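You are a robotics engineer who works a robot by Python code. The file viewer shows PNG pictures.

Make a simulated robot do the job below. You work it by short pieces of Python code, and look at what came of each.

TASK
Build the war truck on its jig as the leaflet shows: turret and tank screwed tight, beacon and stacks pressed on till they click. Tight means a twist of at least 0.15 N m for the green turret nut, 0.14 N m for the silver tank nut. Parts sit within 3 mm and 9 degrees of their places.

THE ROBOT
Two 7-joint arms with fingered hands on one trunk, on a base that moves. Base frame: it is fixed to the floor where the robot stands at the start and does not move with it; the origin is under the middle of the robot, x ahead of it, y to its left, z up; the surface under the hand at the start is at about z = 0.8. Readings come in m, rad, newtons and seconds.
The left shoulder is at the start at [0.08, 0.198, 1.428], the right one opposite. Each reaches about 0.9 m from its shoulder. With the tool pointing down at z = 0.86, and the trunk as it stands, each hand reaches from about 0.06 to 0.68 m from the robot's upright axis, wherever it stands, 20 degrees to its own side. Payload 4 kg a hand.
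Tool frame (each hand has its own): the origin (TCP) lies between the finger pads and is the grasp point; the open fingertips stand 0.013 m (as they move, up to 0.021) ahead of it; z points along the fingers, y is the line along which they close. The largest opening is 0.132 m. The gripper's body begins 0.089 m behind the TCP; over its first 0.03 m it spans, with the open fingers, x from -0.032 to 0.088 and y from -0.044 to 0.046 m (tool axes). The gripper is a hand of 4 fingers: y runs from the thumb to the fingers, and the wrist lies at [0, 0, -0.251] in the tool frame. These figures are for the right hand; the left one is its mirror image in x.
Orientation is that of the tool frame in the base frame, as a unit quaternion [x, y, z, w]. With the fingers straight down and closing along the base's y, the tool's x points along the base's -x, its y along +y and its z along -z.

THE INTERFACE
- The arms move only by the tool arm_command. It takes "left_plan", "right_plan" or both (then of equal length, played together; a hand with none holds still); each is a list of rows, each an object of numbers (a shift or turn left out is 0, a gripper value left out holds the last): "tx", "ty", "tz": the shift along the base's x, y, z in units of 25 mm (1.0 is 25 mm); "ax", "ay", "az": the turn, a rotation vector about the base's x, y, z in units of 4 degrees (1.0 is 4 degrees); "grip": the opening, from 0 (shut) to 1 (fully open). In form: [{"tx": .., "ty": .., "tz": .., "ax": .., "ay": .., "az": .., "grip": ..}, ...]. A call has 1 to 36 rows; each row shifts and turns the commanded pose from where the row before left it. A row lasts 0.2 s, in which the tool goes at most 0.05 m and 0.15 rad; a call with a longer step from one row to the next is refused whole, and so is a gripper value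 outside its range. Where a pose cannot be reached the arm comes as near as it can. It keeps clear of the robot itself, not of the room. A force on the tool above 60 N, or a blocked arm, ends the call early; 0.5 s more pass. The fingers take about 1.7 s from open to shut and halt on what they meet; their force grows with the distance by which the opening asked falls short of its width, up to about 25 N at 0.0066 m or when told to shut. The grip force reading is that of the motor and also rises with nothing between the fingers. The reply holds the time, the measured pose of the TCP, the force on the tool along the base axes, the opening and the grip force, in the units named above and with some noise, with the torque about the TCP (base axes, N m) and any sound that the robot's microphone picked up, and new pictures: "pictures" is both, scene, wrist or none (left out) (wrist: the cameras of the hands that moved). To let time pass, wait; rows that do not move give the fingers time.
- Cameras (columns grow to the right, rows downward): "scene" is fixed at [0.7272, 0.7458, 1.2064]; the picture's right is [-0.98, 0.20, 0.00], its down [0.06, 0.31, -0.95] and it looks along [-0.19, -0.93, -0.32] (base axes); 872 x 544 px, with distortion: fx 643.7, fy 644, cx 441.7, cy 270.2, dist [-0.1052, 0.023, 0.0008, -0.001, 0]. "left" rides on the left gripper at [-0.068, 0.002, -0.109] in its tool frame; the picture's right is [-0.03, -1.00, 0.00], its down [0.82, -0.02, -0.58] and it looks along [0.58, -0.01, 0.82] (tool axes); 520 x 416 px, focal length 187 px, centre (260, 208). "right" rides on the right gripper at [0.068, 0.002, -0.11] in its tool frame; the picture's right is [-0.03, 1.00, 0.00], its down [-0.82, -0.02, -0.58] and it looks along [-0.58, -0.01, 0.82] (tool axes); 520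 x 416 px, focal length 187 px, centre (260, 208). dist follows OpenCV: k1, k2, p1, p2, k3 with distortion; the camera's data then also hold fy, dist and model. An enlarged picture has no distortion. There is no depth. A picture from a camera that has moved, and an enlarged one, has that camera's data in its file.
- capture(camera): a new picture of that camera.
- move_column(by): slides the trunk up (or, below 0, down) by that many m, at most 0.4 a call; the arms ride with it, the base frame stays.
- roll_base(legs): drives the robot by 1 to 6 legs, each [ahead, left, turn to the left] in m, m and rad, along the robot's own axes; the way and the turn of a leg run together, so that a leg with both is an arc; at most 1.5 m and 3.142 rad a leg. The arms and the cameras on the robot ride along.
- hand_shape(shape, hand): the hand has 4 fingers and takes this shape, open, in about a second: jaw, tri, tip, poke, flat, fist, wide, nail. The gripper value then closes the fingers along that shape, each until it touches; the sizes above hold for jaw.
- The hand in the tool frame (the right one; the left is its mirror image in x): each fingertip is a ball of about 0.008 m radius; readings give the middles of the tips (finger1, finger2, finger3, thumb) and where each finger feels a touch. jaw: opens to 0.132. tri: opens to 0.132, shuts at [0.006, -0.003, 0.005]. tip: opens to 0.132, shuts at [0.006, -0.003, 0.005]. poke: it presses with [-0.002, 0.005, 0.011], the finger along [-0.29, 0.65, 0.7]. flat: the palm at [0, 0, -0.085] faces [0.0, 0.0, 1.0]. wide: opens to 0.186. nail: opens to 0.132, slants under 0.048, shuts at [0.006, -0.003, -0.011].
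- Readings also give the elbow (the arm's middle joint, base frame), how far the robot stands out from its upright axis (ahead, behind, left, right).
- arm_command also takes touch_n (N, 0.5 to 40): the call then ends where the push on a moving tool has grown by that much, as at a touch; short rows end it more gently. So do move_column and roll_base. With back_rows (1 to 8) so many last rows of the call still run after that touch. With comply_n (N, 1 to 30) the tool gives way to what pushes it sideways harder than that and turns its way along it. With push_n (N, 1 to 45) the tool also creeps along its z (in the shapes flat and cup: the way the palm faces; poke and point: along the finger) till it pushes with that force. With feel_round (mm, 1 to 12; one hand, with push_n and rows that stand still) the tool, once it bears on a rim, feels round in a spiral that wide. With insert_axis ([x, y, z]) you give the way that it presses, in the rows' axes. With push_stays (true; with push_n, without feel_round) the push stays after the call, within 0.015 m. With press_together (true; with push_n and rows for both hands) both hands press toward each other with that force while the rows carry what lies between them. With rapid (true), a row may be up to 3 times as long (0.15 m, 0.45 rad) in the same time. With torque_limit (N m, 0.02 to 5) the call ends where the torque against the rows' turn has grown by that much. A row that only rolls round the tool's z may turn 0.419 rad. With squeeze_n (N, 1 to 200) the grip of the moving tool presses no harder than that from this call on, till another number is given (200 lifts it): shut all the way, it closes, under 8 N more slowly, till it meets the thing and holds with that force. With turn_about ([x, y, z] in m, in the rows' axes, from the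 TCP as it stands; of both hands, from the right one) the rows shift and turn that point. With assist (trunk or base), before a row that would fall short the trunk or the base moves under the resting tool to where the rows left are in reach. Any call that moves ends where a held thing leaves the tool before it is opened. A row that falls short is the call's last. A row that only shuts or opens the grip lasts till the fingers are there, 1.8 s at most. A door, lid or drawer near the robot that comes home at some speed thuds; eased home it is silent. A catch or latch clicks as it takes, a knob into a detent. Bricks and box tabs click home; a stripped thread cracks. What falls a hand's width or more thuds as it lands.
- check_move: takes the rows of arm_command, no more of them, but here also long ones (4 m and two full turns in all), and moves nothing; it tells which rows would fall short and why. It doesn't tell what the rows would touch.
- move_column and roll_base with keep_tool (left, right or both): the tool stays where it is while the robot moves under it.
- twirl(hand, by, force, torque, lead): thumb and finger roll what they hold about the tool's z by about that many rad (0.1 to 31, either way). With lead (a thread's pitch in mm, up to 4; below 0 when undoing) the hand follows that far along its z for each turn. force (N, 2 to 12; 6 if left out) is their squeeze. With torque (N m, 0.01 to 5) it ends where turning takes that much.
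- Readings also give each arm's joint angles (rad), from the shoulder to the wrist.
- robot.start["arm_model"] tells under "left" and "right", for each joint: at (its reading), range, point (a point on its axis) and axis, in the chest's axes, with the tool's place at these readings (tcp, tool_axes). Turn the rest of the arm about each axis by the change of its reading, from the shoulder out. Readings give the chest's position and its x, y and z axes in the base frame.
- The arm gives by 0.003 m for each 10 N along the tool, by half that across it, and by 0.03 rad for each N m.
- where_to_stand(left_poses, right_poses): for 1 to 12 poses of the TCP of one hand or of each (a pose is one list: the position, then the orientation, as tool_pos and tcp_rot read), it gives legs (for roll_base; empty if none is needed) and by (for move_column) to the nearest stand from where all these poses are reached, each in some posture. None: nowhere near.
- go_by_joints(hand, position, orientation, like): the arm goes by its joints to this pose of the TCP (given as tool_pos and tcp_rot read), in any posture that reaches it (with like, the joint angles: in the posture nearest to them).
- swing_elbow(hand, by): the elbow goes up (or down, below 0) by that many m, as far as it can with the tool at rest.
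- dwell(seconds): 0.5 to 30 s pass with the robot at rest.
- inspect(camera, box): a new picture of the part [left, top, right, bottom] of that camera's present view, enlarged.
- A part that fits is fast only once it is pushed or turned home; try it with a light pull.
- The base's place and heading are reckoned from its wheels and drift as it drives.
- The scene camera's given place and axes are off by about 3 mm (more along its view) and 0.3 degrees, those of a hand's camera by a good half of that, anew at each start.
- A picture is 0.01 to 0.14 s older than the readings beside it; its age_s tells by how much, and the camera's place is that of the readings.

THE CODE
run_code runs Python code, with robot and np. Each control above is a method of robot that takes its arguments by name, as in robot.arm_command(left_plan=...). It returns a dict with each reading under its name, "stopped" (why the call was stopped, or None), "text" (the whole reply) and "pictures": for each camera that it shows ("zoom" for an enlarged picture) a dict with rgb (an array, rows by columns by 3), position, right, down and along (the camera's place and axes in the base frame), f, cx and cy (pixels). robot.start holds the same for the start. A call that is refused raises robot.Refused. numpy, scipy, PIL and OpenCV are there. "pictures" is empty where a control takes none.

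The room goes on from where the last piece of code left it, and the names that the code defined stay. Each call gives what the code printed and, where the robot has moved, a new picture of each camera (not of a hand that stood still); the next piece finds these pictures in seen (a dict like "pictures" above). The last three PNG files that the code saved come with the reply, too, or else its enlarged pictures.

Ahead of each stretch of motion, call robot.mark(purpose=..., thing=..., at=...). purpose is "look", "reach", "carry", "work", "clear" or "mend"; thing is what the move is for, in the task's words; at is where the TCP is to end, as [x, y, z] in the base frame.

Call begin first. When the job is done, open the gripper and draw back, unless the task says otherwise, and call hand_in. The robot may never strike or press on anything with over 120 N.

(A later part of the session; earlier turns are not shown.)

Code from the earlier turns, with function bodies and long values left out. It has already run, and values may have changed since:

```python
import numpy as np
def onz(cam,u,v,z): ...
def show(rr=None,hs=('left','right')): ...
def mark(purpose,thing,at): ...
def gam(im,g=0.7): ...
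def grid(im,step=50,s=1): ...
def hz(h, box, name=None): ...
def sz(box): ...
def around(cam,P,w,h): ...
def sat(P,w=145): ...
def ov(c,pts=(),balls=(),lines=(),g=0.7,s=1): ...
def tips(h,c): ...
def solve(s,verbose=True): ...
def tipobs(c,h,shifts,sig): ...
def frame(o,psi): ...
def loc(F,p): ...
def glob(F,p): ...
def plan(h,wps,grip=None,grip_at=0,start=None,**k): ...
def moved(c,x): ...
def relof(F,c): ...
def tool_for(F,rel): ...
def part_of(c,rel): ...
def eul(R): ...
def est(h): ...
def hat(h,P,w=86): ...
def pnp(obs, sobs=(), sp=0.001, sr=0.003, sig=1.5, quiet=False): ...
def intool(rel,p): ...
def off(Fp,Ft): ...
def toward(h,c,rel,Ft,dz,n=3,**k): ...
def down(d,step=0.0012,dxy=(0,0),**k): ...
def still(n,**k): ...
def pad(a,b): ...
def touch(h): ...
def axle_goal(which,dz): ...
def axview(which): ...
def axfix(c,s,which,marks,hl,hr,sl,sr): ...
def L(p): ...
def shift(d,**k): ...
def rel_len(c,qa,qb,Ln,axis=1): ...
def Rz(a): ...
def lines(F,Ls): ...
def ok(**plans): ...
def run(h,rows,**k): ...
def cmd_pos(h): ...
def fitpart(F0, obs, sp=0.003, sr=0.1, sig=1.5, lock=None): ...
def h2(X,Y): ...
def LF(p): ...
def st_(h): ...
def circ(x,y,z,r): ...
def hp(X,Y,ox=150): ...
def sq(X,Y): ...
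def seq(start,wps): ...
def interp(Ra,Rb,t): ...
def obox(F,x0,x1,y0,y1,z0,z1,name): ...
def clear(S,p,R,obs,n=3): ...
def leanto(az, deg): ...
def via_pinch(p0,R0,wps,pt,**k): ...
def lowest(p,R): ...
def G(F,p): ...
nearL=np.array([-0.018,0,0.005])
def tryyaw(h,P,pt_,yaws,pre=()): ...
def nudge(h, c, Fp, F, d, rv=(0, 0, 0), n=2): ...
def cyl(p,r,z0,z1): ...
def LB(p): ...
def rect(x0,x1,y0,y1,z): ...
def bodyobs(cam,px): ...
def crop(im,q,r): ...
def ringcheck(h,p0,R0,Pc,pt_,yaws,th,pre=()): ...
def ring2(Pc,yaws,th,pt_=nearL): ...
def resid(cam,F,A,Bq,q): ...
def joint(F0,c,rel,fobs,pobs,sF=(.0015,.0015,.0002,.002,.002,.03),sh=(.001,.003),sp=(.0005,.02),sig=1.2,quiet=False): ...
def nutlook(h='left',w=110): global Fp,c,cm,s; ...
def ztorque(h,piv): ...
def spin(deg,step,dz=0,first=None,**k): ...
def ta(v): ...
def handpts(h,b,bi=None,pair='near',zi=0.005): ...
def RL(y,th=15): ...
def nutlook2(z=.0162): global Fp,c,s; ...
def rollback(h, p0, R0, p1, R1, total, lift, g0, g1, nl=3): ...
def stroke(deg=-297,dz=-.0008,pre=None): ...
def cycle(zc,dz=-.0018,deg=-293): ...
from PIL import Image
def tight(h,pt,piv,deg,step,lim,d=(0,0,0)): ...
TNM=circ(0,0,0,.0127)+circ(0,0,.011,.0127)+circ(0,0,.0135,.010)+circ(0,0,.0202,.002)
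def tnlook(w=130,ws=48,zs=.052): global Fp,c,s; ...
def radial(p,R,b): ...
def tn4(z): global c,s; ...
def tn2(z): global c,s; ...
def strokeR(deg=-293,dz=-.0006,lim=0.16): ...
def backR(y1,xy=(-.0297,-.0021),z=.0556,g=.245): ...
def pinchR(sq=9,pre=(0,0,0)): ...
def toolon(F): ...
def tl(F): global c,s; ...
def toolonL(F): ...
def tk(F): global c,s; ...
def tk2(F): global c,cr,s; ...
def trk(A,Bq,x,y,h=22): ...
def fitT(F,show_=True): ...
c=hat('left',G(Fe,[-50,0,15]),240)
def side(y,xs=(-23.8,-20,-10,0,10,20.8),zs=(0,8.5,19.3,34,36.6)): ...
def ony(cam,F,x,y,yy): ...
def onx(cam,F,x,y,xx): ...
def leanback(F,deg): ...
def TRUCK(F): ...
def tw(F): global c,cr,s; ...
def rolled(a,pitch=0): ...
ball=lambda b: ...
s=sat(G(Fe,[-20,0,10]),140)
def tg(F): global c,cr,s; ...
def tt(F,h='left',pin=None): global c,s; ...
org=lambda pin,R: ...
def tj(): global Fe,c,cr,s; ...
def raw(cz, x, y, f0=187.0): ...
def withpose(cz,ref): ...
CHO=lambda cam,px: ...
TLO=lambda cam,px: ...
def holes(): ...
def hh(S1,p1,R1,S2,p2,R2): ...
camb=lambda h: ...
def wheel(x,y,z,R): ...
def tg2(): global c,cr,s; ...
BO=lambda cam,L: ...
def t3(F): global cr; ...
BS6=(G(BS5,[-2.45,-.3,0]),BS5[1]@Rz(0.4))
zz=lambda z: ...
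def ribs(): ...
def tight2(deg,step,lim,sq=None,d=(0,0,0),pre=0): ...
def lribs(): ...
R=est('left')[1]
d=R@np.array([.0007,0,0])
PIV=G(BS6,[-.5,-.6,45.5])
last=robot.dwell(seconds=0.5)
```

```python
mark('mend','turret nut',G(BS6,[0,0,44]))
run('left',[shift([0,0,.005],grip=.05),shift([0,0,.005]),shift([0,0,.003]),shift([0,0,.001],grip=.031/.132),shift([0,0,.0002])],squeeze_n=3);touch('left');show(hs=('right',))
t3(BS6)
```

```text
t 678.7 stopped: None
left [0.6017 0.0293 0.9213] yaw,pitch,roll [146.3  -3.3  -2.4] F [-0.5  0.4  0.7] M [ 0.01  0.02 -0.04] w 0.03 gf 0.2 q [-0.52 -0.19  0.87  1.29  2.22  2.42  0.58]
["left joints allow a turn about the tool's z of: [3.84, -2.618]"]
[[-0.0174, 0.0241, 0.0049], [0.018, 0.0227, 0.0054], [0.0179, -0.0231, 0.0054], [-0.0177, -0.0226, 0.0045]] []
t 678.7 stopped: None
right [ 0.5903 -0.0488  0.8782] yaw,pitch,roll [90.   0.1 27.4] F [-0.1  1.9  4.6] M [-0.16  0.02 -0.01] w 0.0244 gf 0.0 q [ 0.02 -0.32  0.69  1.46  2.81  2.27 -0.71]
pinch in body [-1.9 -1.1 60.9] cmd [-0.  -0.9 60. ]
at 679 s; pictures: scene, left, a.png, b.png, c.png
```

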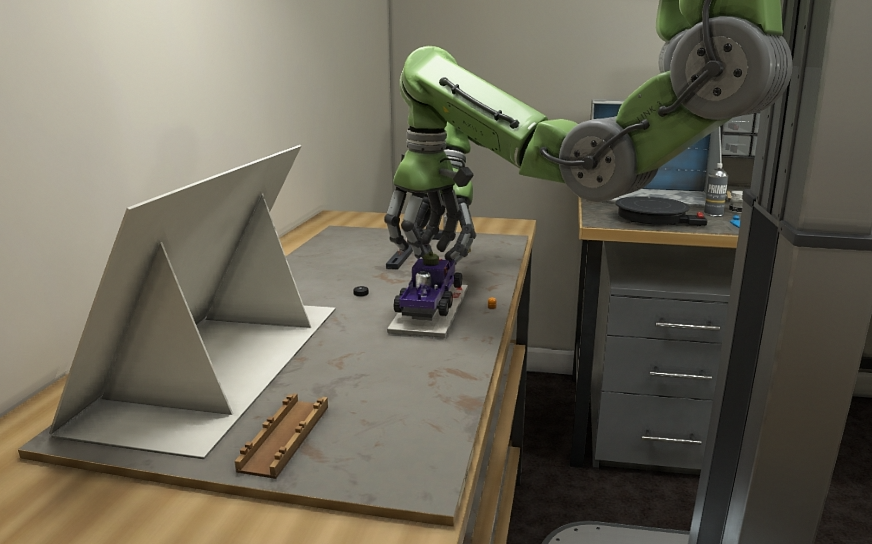

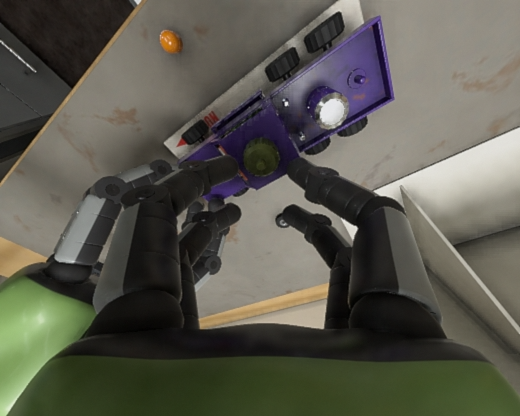

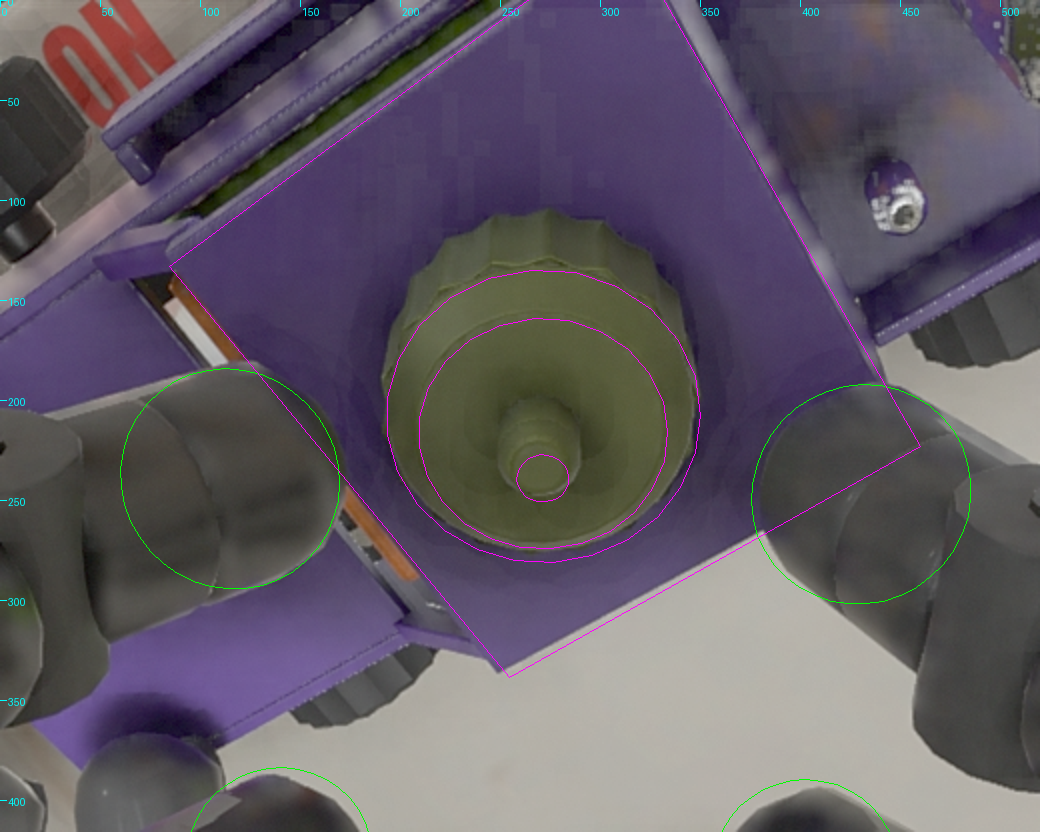

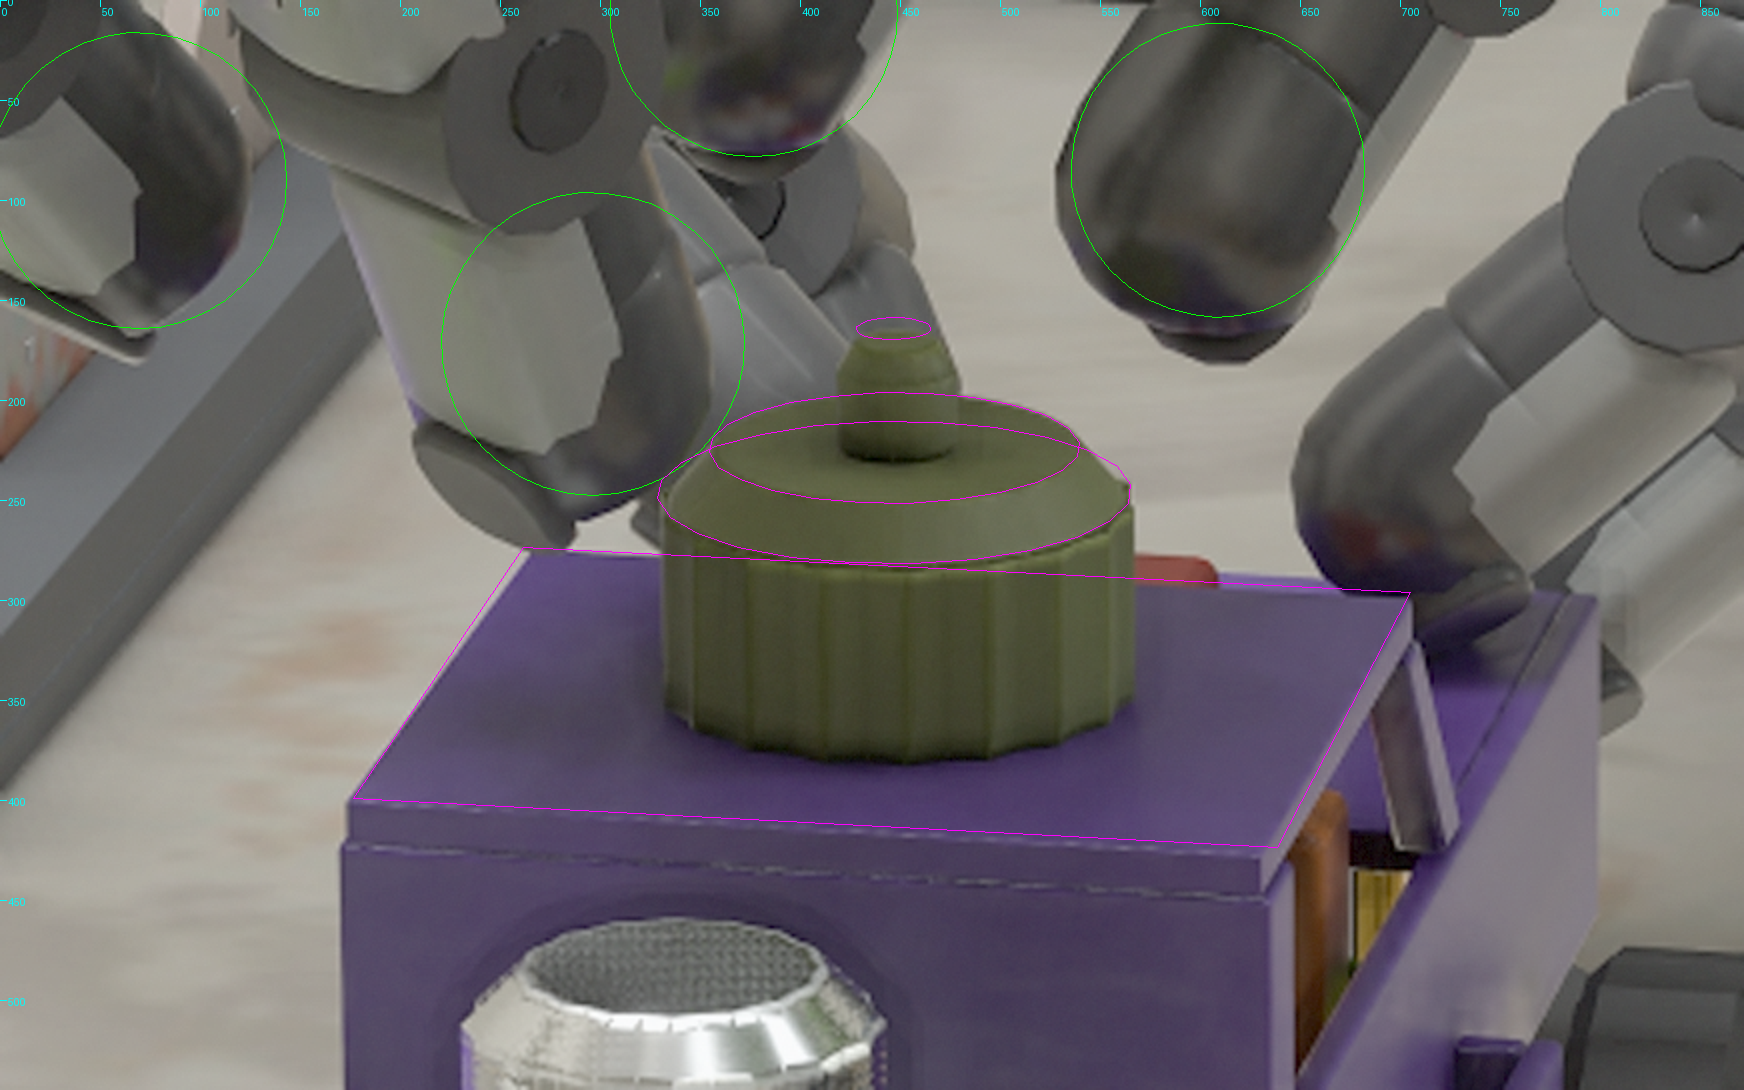

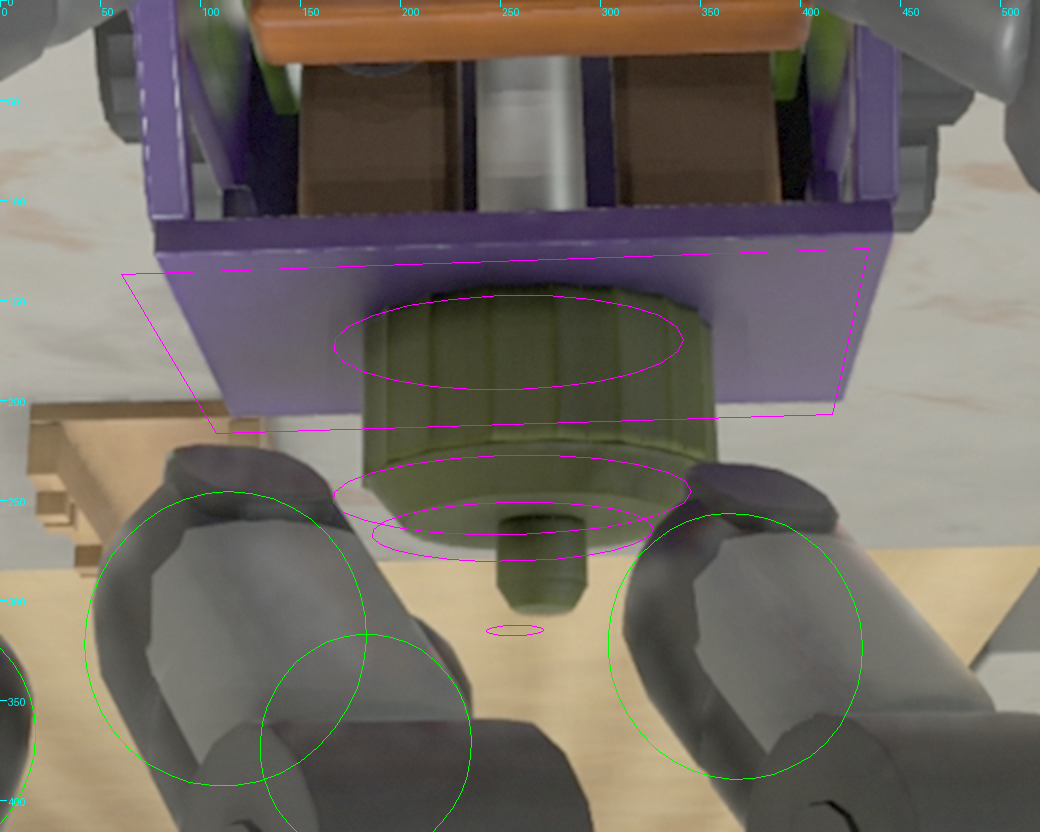

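```python
mark('reach','turret nut',cmd_pos('left')-[0,0,.017])
d=BS6[1]@np.array([.0003,0,0])
run('left',[shift([d[0],d[1],-.003]),shift([0,0,-.006]),shift([0,0,-.004])]+down(.0042,step=.0011)+still(3));touch('left');print(last.get('left_mean force'),last.get('right_mean force'))
tt(BS6)
```

```text
t 681.5 stopped: None
left [0.6011 0.0256 0.9054] yaw,pitch,roll [146.3  -3.2  -2.3] F [0.1 0.2 0.9] M [0.07 0.03 0.02] w 0.0317 gf 0.0 q [-0.53 -0.17  0.81  1.29  2.26  2.36  0.62]
["left joints allow a turn about the tool's z of: [3.84, -2.443]"]
[[-0.0174, 0.0241, 0.0049], [0.018, 0.0227, 0.0054], [0.0179, -0.0231, 0.0054], [-0.0174, -0.0243, 0.0047]] ['left_touch: [[-0.0228, 0.0228, 0.0143], -, -, [-0.0231, -0.0265, 0.0137]]']
[-0.18, -0.17, 2.8] [0.43, 0.01, 7.1]
pinch in body [ 1.8 -1.6 45.5] cmd [ 0.5 -0.9 43.1]
at 682 s; pictures: scene, left, a.png, b.png
```

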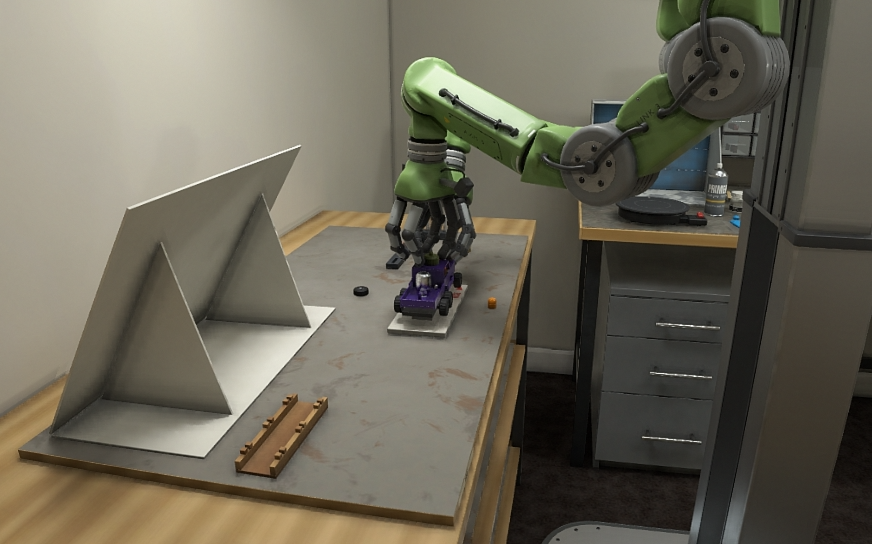

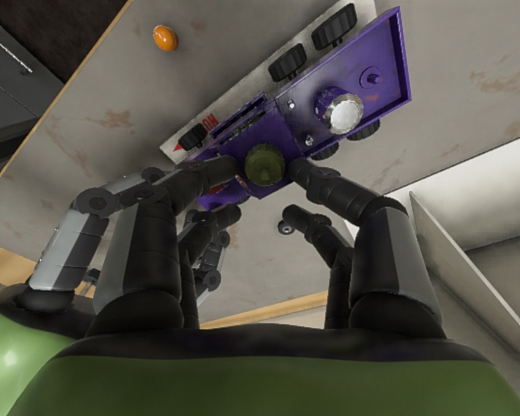

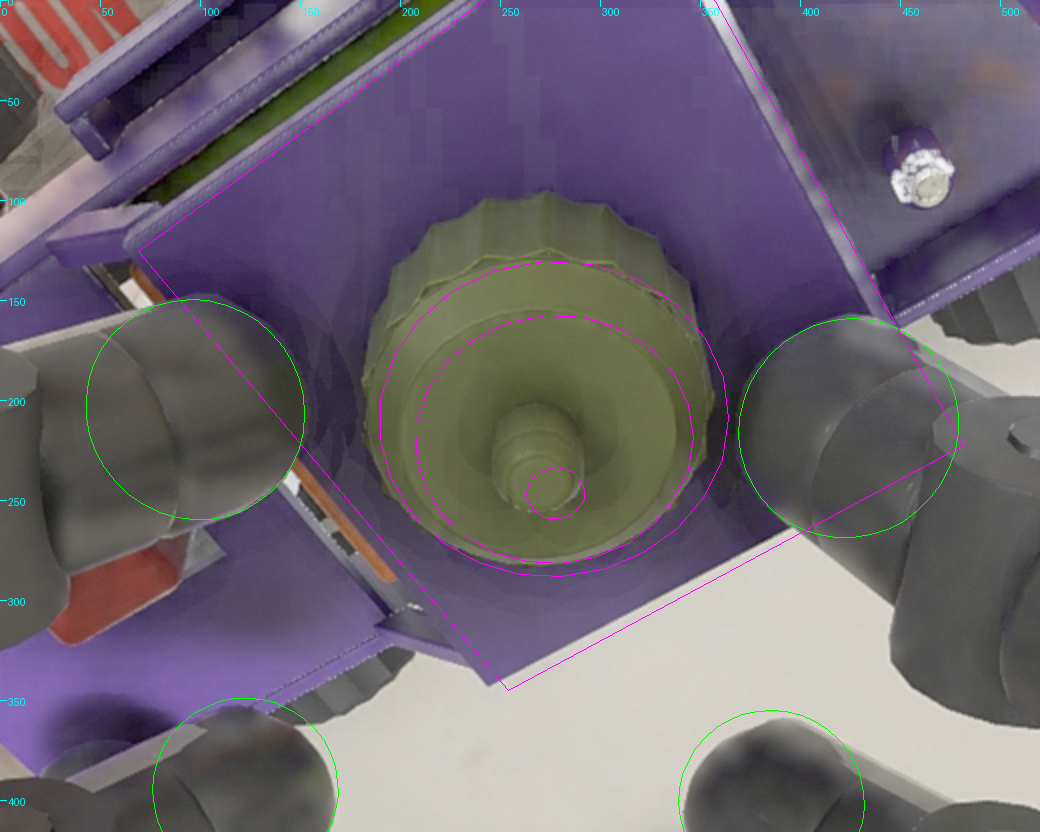

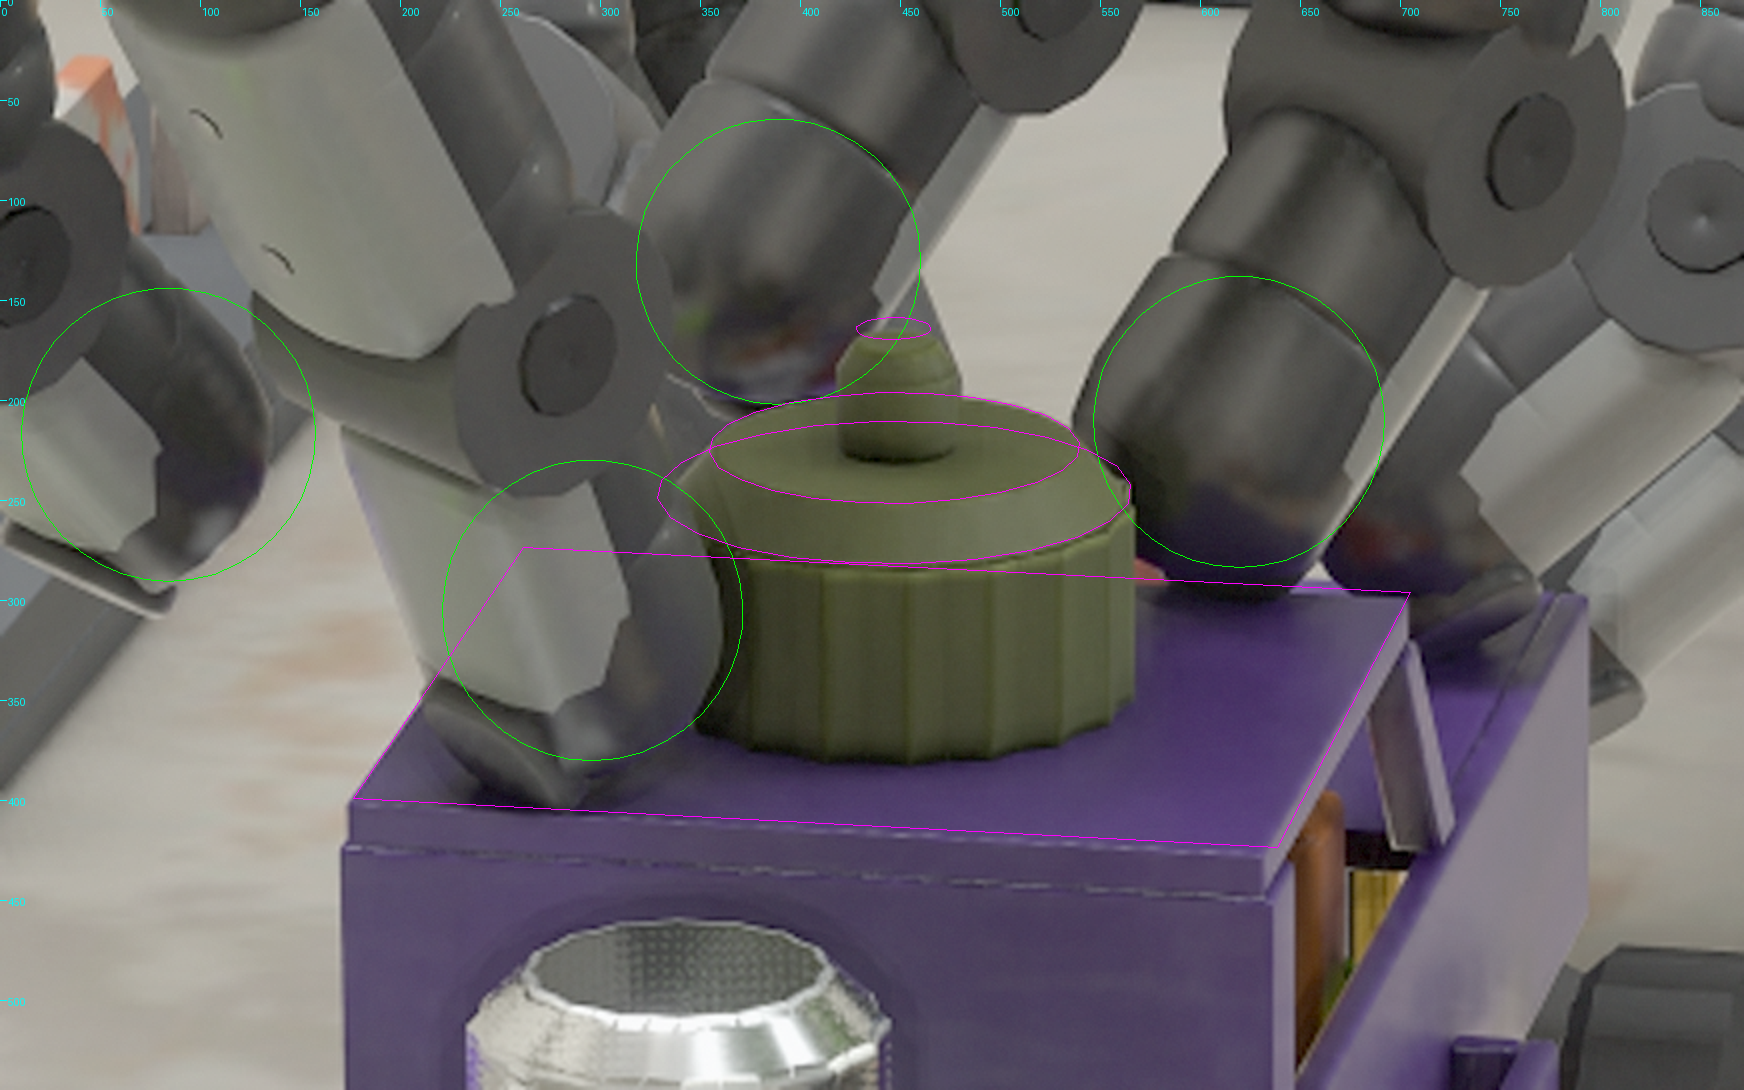

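```python
mark('work','turret nut',cmd_pos('left'))
R=est('left')[1];d=R@np.array([-.001,-.001,0]);d[2]=-.0012
run('left',[shift(d)]+still(1,grip=.013/.132)+still(4),squeeze_n=7.5);touch('left');print(last.get('left_mean force'),last.get('right_mean force'))
PIV=G(BS6,[0,-1.0,45.5]);print('torque',ztorque('left',PIV))
tt(BS6);LR=[hat('left',G(BS6,[0,0,45]),70)];SRB=[sat(G(BS6,[0,0,43]),36)]
```

```text
t 683.3 stopped: None
left [0.6006 0.0285 0.9047] yaw,pitch,roll [146.2  -3.1  -2.3] F [-0.9 -0.4  1.6] M [0.02 0.05 0.03] w 0.0163 gf 7.6 q [-0.52 -0.17  0.81  1.29  2.26  2.36  0.62]
["left joints allow a turn about the tool's z of: [3.84, -2.443]"]
[[-0.0181, 0.0145, 0.0041], [0.0179, 0.0063, 0.0016], [0.017, -0.0063, 0.0022], [-0.0186, -0.0154, 0.0041]] ['left_touch: [[-0.019, 0.0124, 0.0052], -, -, [-0.02, -0.013, 0.0054]]']
[-0.28, -0.05, 5.88] [0.34, 0.16, 7.37]
torque 0.016629272889069693
pinch in body [-0.8 -1.8 44.2] cmd [-0.5 -0.7 41.9]
at 684 s; pictures: scene, left, a.png, b.png
```

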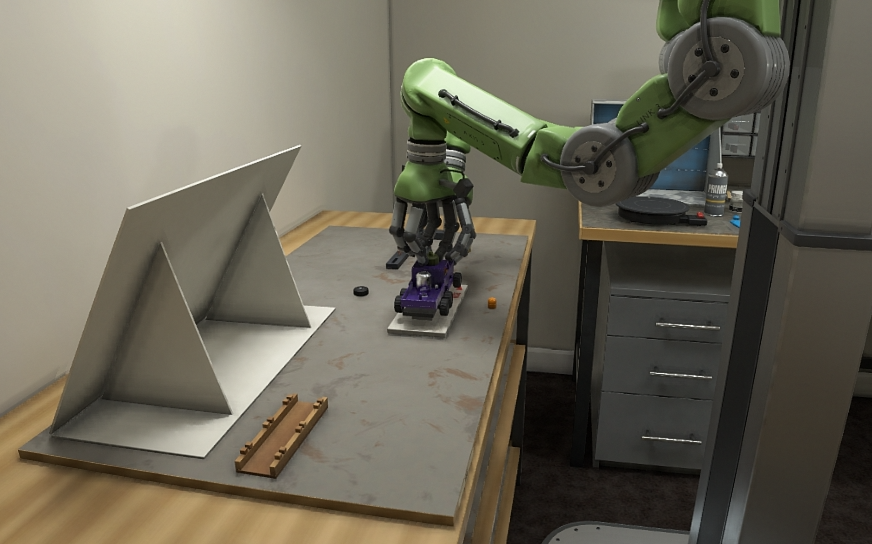

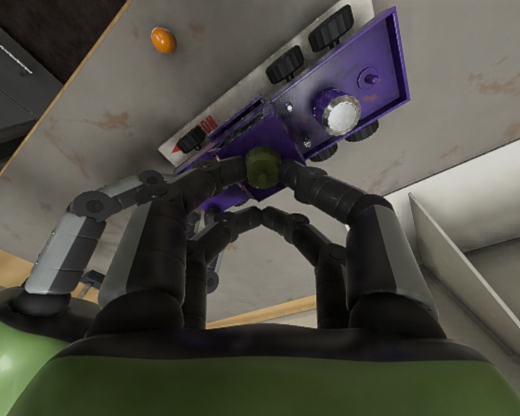

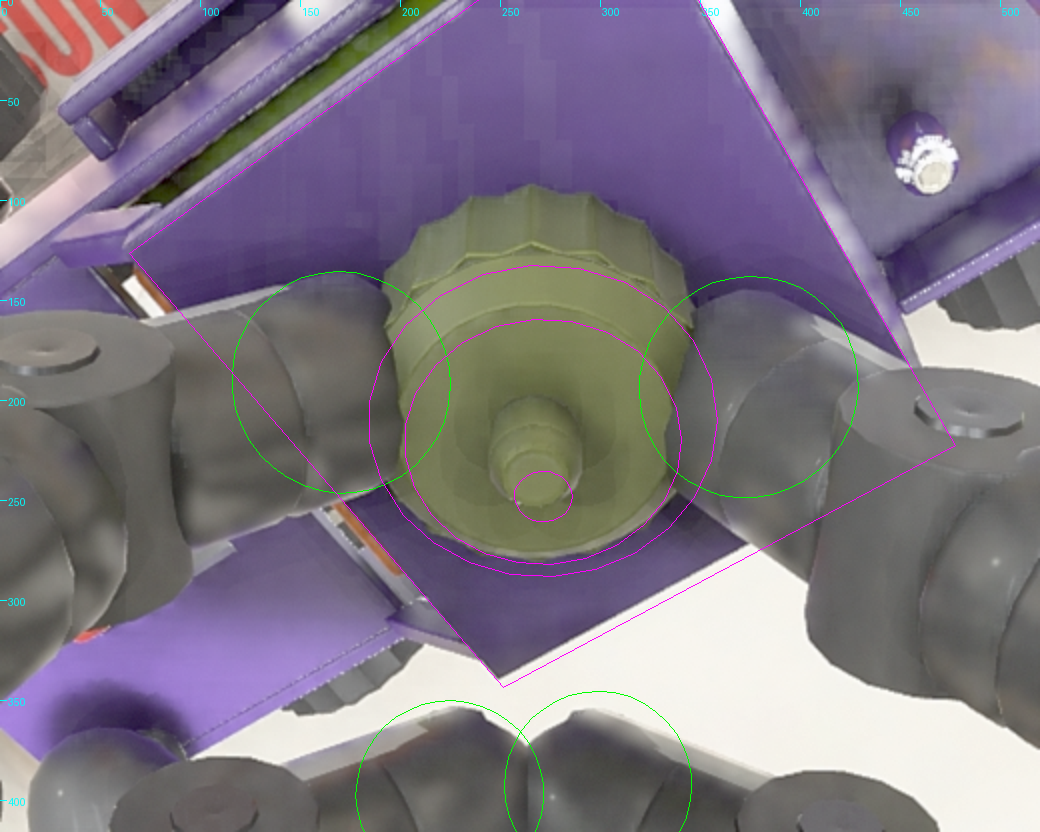

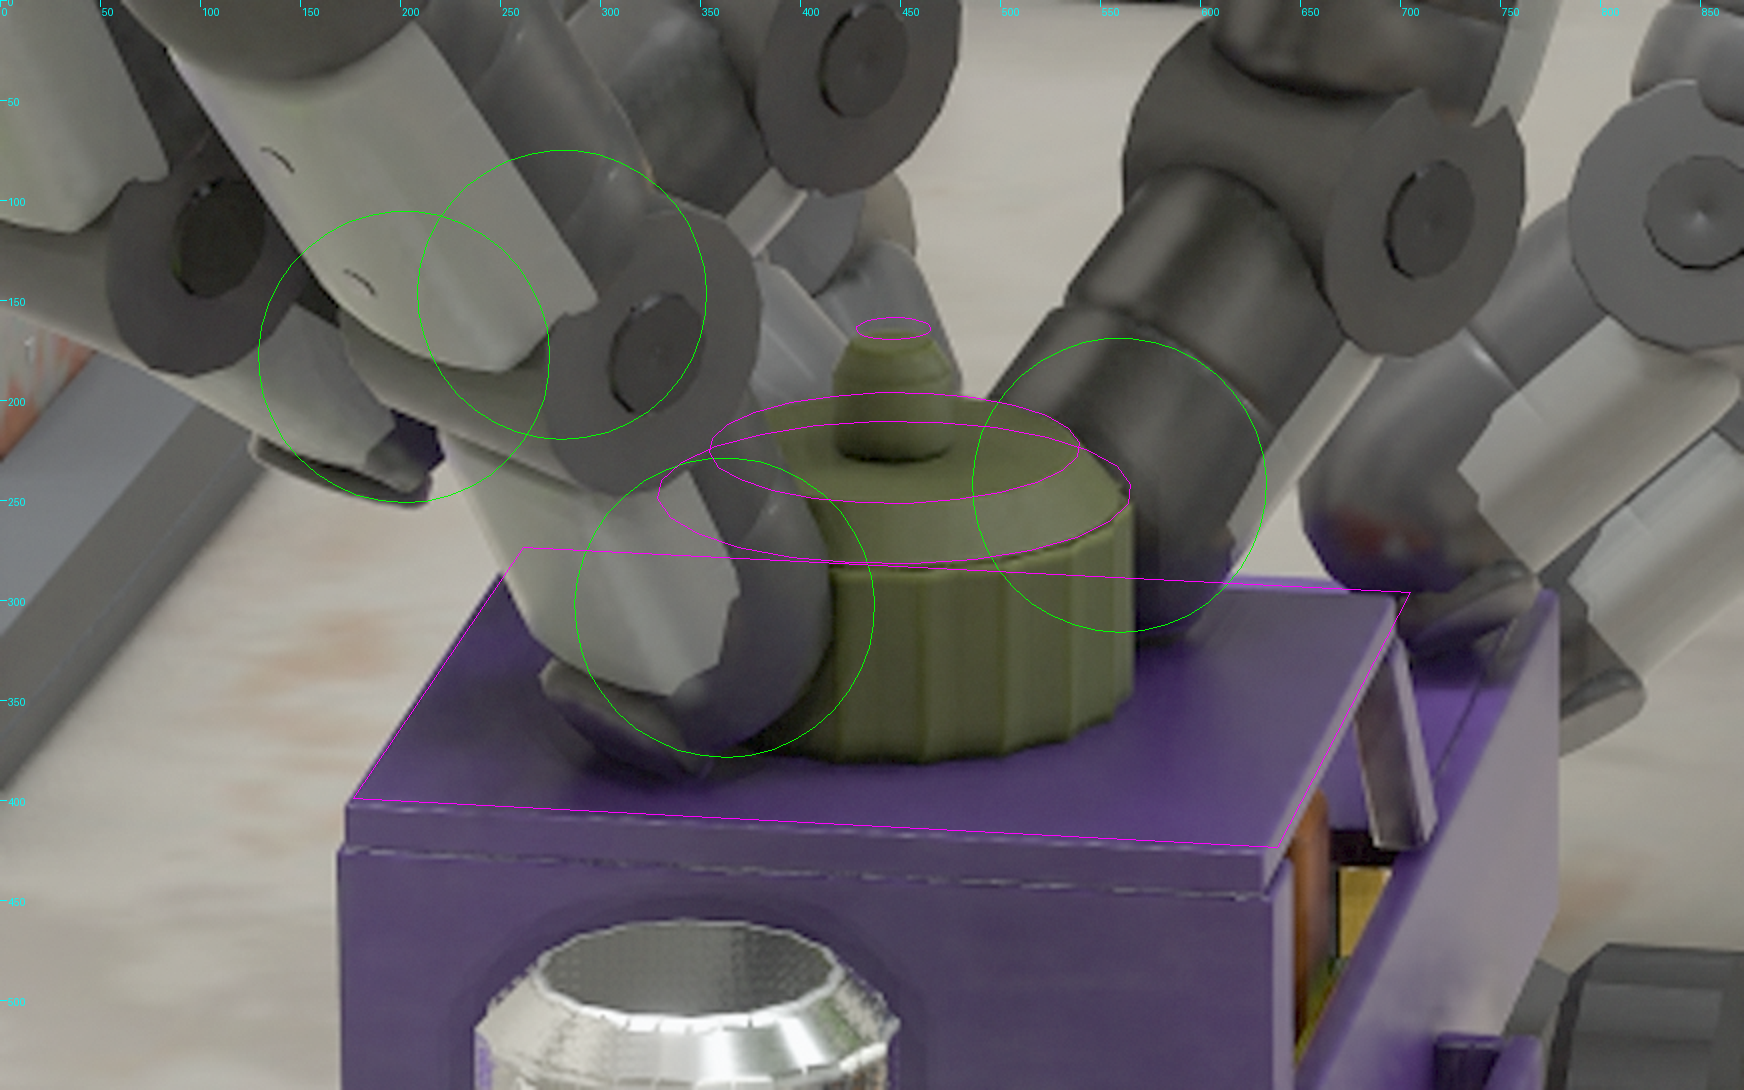

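```python
def both():
    LR.append(hat('left',G(BS6,[0,0,45]),70));SRB.append(sat(G(BS6,[0,0,43]),36))
    W=Image.new('RGB',(1744,1168))
    for i in(0,1):
        W.paste(grid(gam(LR[-2+i]['rgb'],.55),s=1).resize((780,624),Image.LANCZOS),(872*i,0));W.paste(grid(gam(SRB[-2+i]['rgb'],.5),s=1),(872*i,624))
    W.save('a.png')
PT=np.array([-.0183,-.0004,.005])
tight2(-9,1.8,0.2);both()
```

```text
t 685.3 stopped: None
left [0.599  0.0277 0.9043] yaw,pitch,roll [137.3  -2.9  -2.9] F [-1.6  0.1  1.6] M [0.01 0.05 0.02] w 0.0158 gf 7.7 q [-0.52 -0.18  0.83  1.28  2.28  2.36  0.47]
["left joints allow a turn about the tool's z of: [3.665, -2.618]"]
[[-0.0185, 0.0162, 0.0056], [0.0178, 0.0064, 0.002], [0.017, -0.0063, 0.0022], [-0.0186, -0.0154, 0.0041]] ['left_touch: [[-0.0181, 0.0138, 0.0063], -, -, [-0.0181, -0.0119, 0.0051]]']
torque 0.006 right F [ 0.4 -0.3  4.7]
at 686 s; pictures: scene, left, a.png
```

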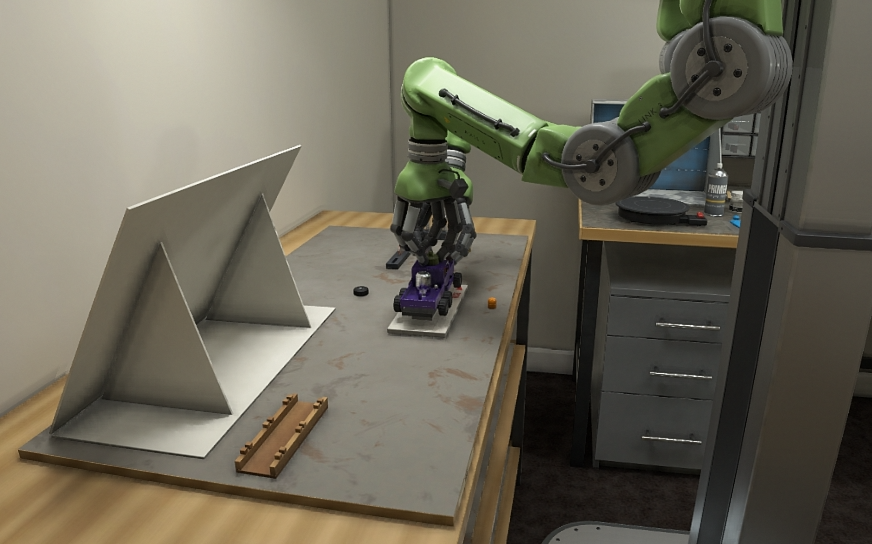

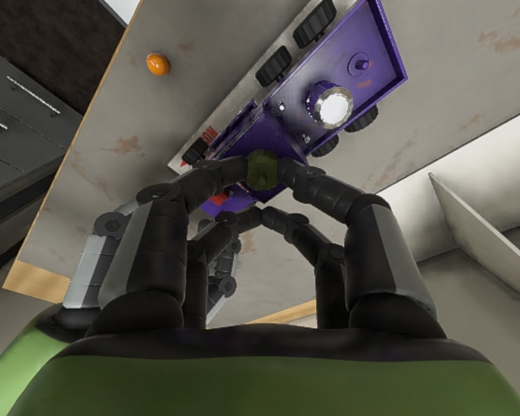

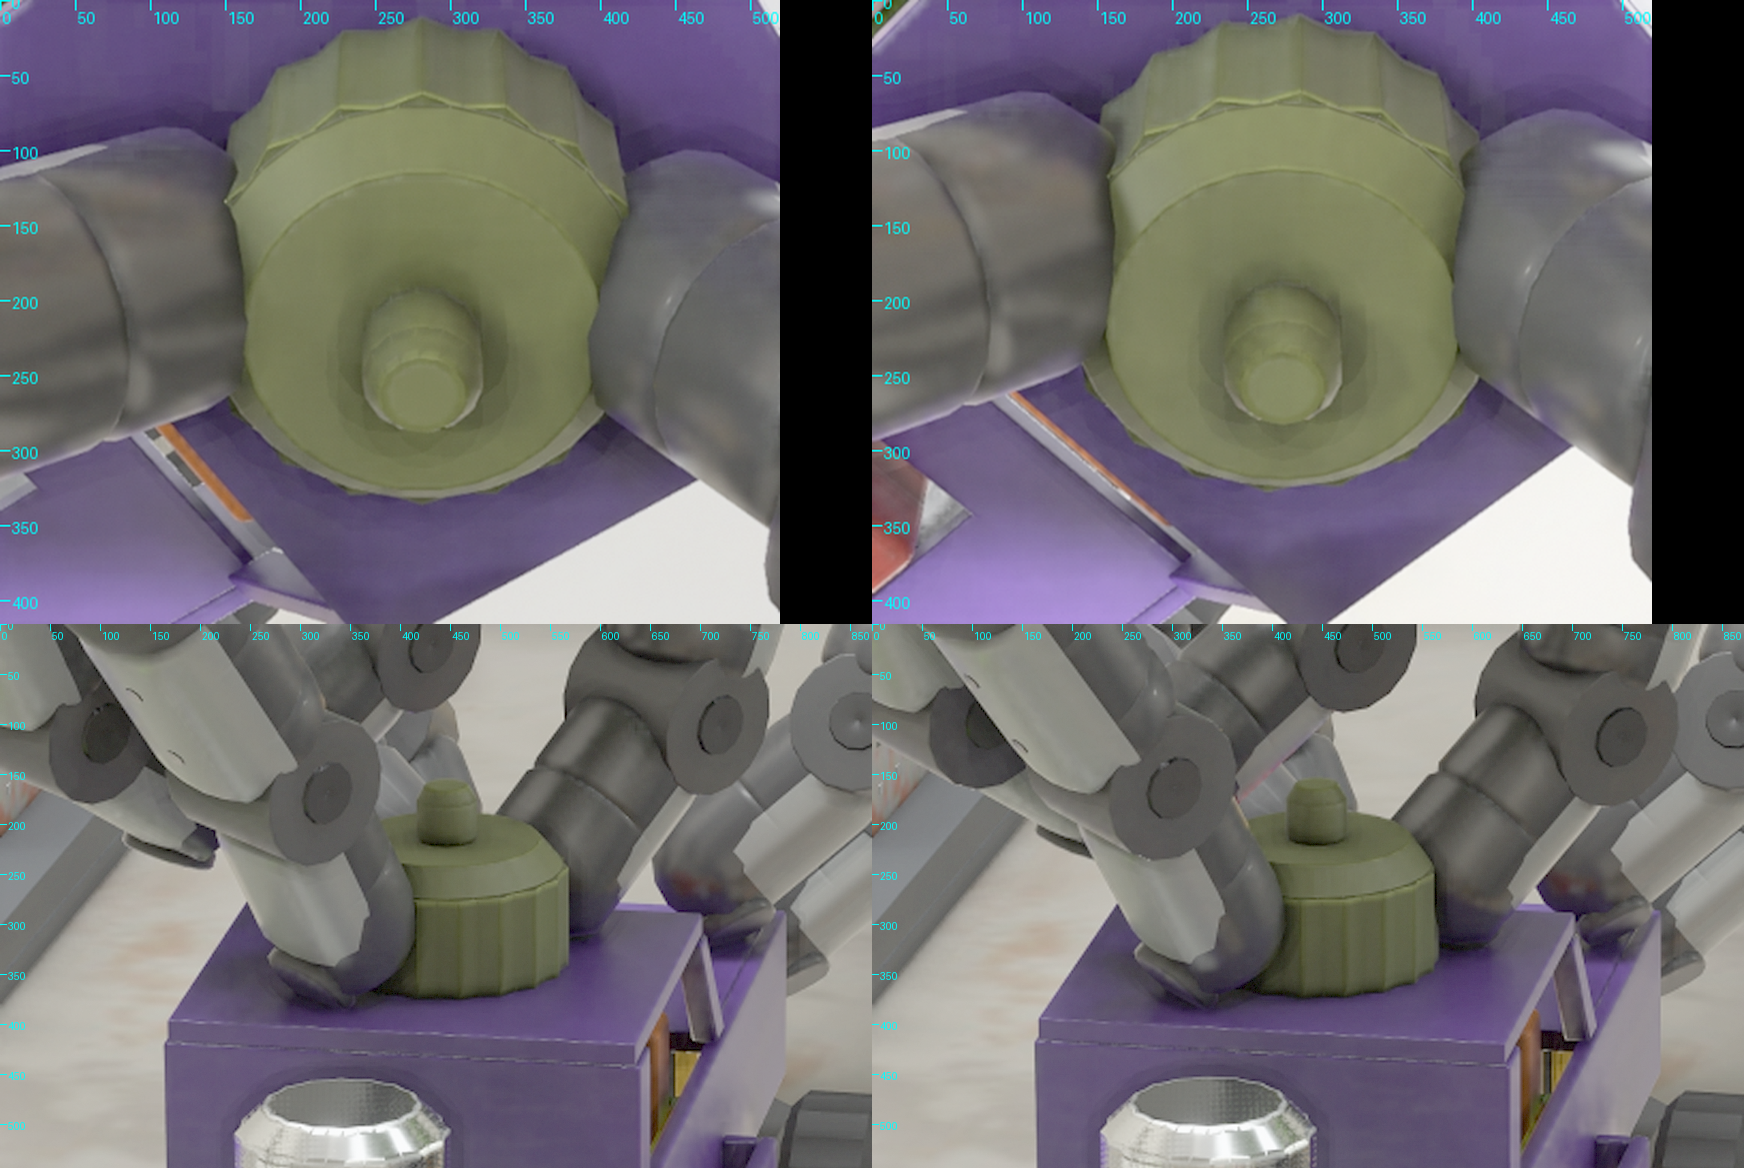

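```python
def nutin(cz,px):
    P=onz(cz,*px,G(BS6,[0,0,56.6])[2]);P[2]=(cz['tp']+cz['tR']@nearL)[2]
    return cz['tR'].T@(P-cz['tp']),loc(BS6,P)
for z,px in((LR[-2],(281,263)),(LR[-1],(274,259))): print([(a*1000).round(1) for a in nutin(z,px)])
p0,R0=st_('left');print('cmd pinch',loc(BS6,p0+R0@nearL)*1000)
Image.fromarray(np.zeros((8,8,3),np.uint8)).save('t.png')
```

```text
[array([-17.3,   0.2,   5. ]), array([-0.2, -1.3, 44.1])]
[array([-15.5,   0.7,   5.2]), array([-0. , -0.9, 44.3])]
cmd pinch [-0.4781 -0.447  41.8434]
at 686 s; pictures: scene, t.png
```

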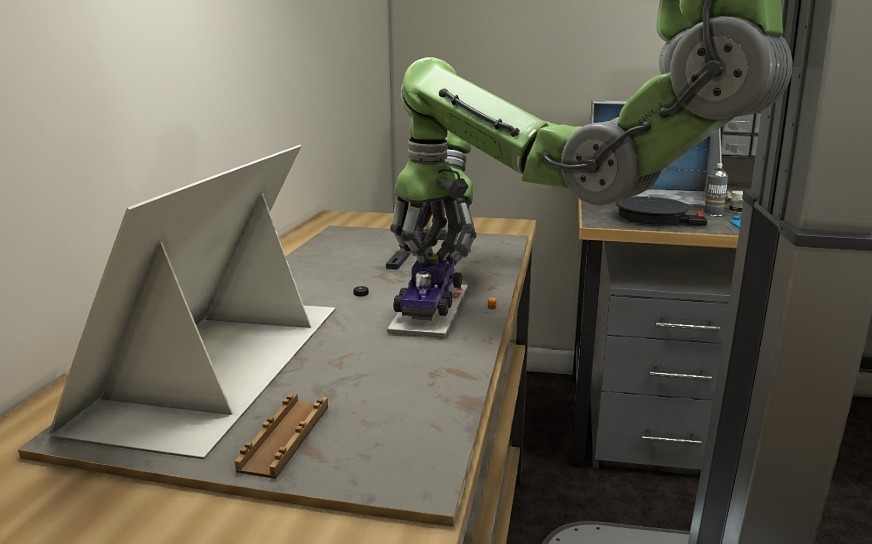

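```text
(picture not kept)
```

```python
R=est('left')[1];d=R@np.array([.0015,.0003,0]);d[2]=0
PT=np.array([-.0172,0,.005])   # the point that the first two rows carry onto the nut's axis
PT=np.array([-.0186,0,.005])
tight2(-60,5,0.09,d=d);both()
```

```text
t 689.0 stopped: None
left [0.5835 0.0199 0.9066] yaw,pitch,roll [77.6  0.8 -3.5] F [-0.8 -1.1  7.2] M [ 0.13 -0.05  0.04] w 0.0141 gf 1.6 q [-0.53 -0.25  0.99  1.13  2.33  2.36 -0.56]
["left joints allow a turn about the tool's z of: [2.618, -3.84]"]
[[-0.0187, 0.0171, 0.006], [0.0181, 0.0127, 0.0048], [0.0183, -0.0126, 0.0054], [-0.0191, -0.0158, 0.0049]] []
torque 0.03 right F [-0.8  0.   6.5]
at 690 s; pictures: scene, left, a.png
```

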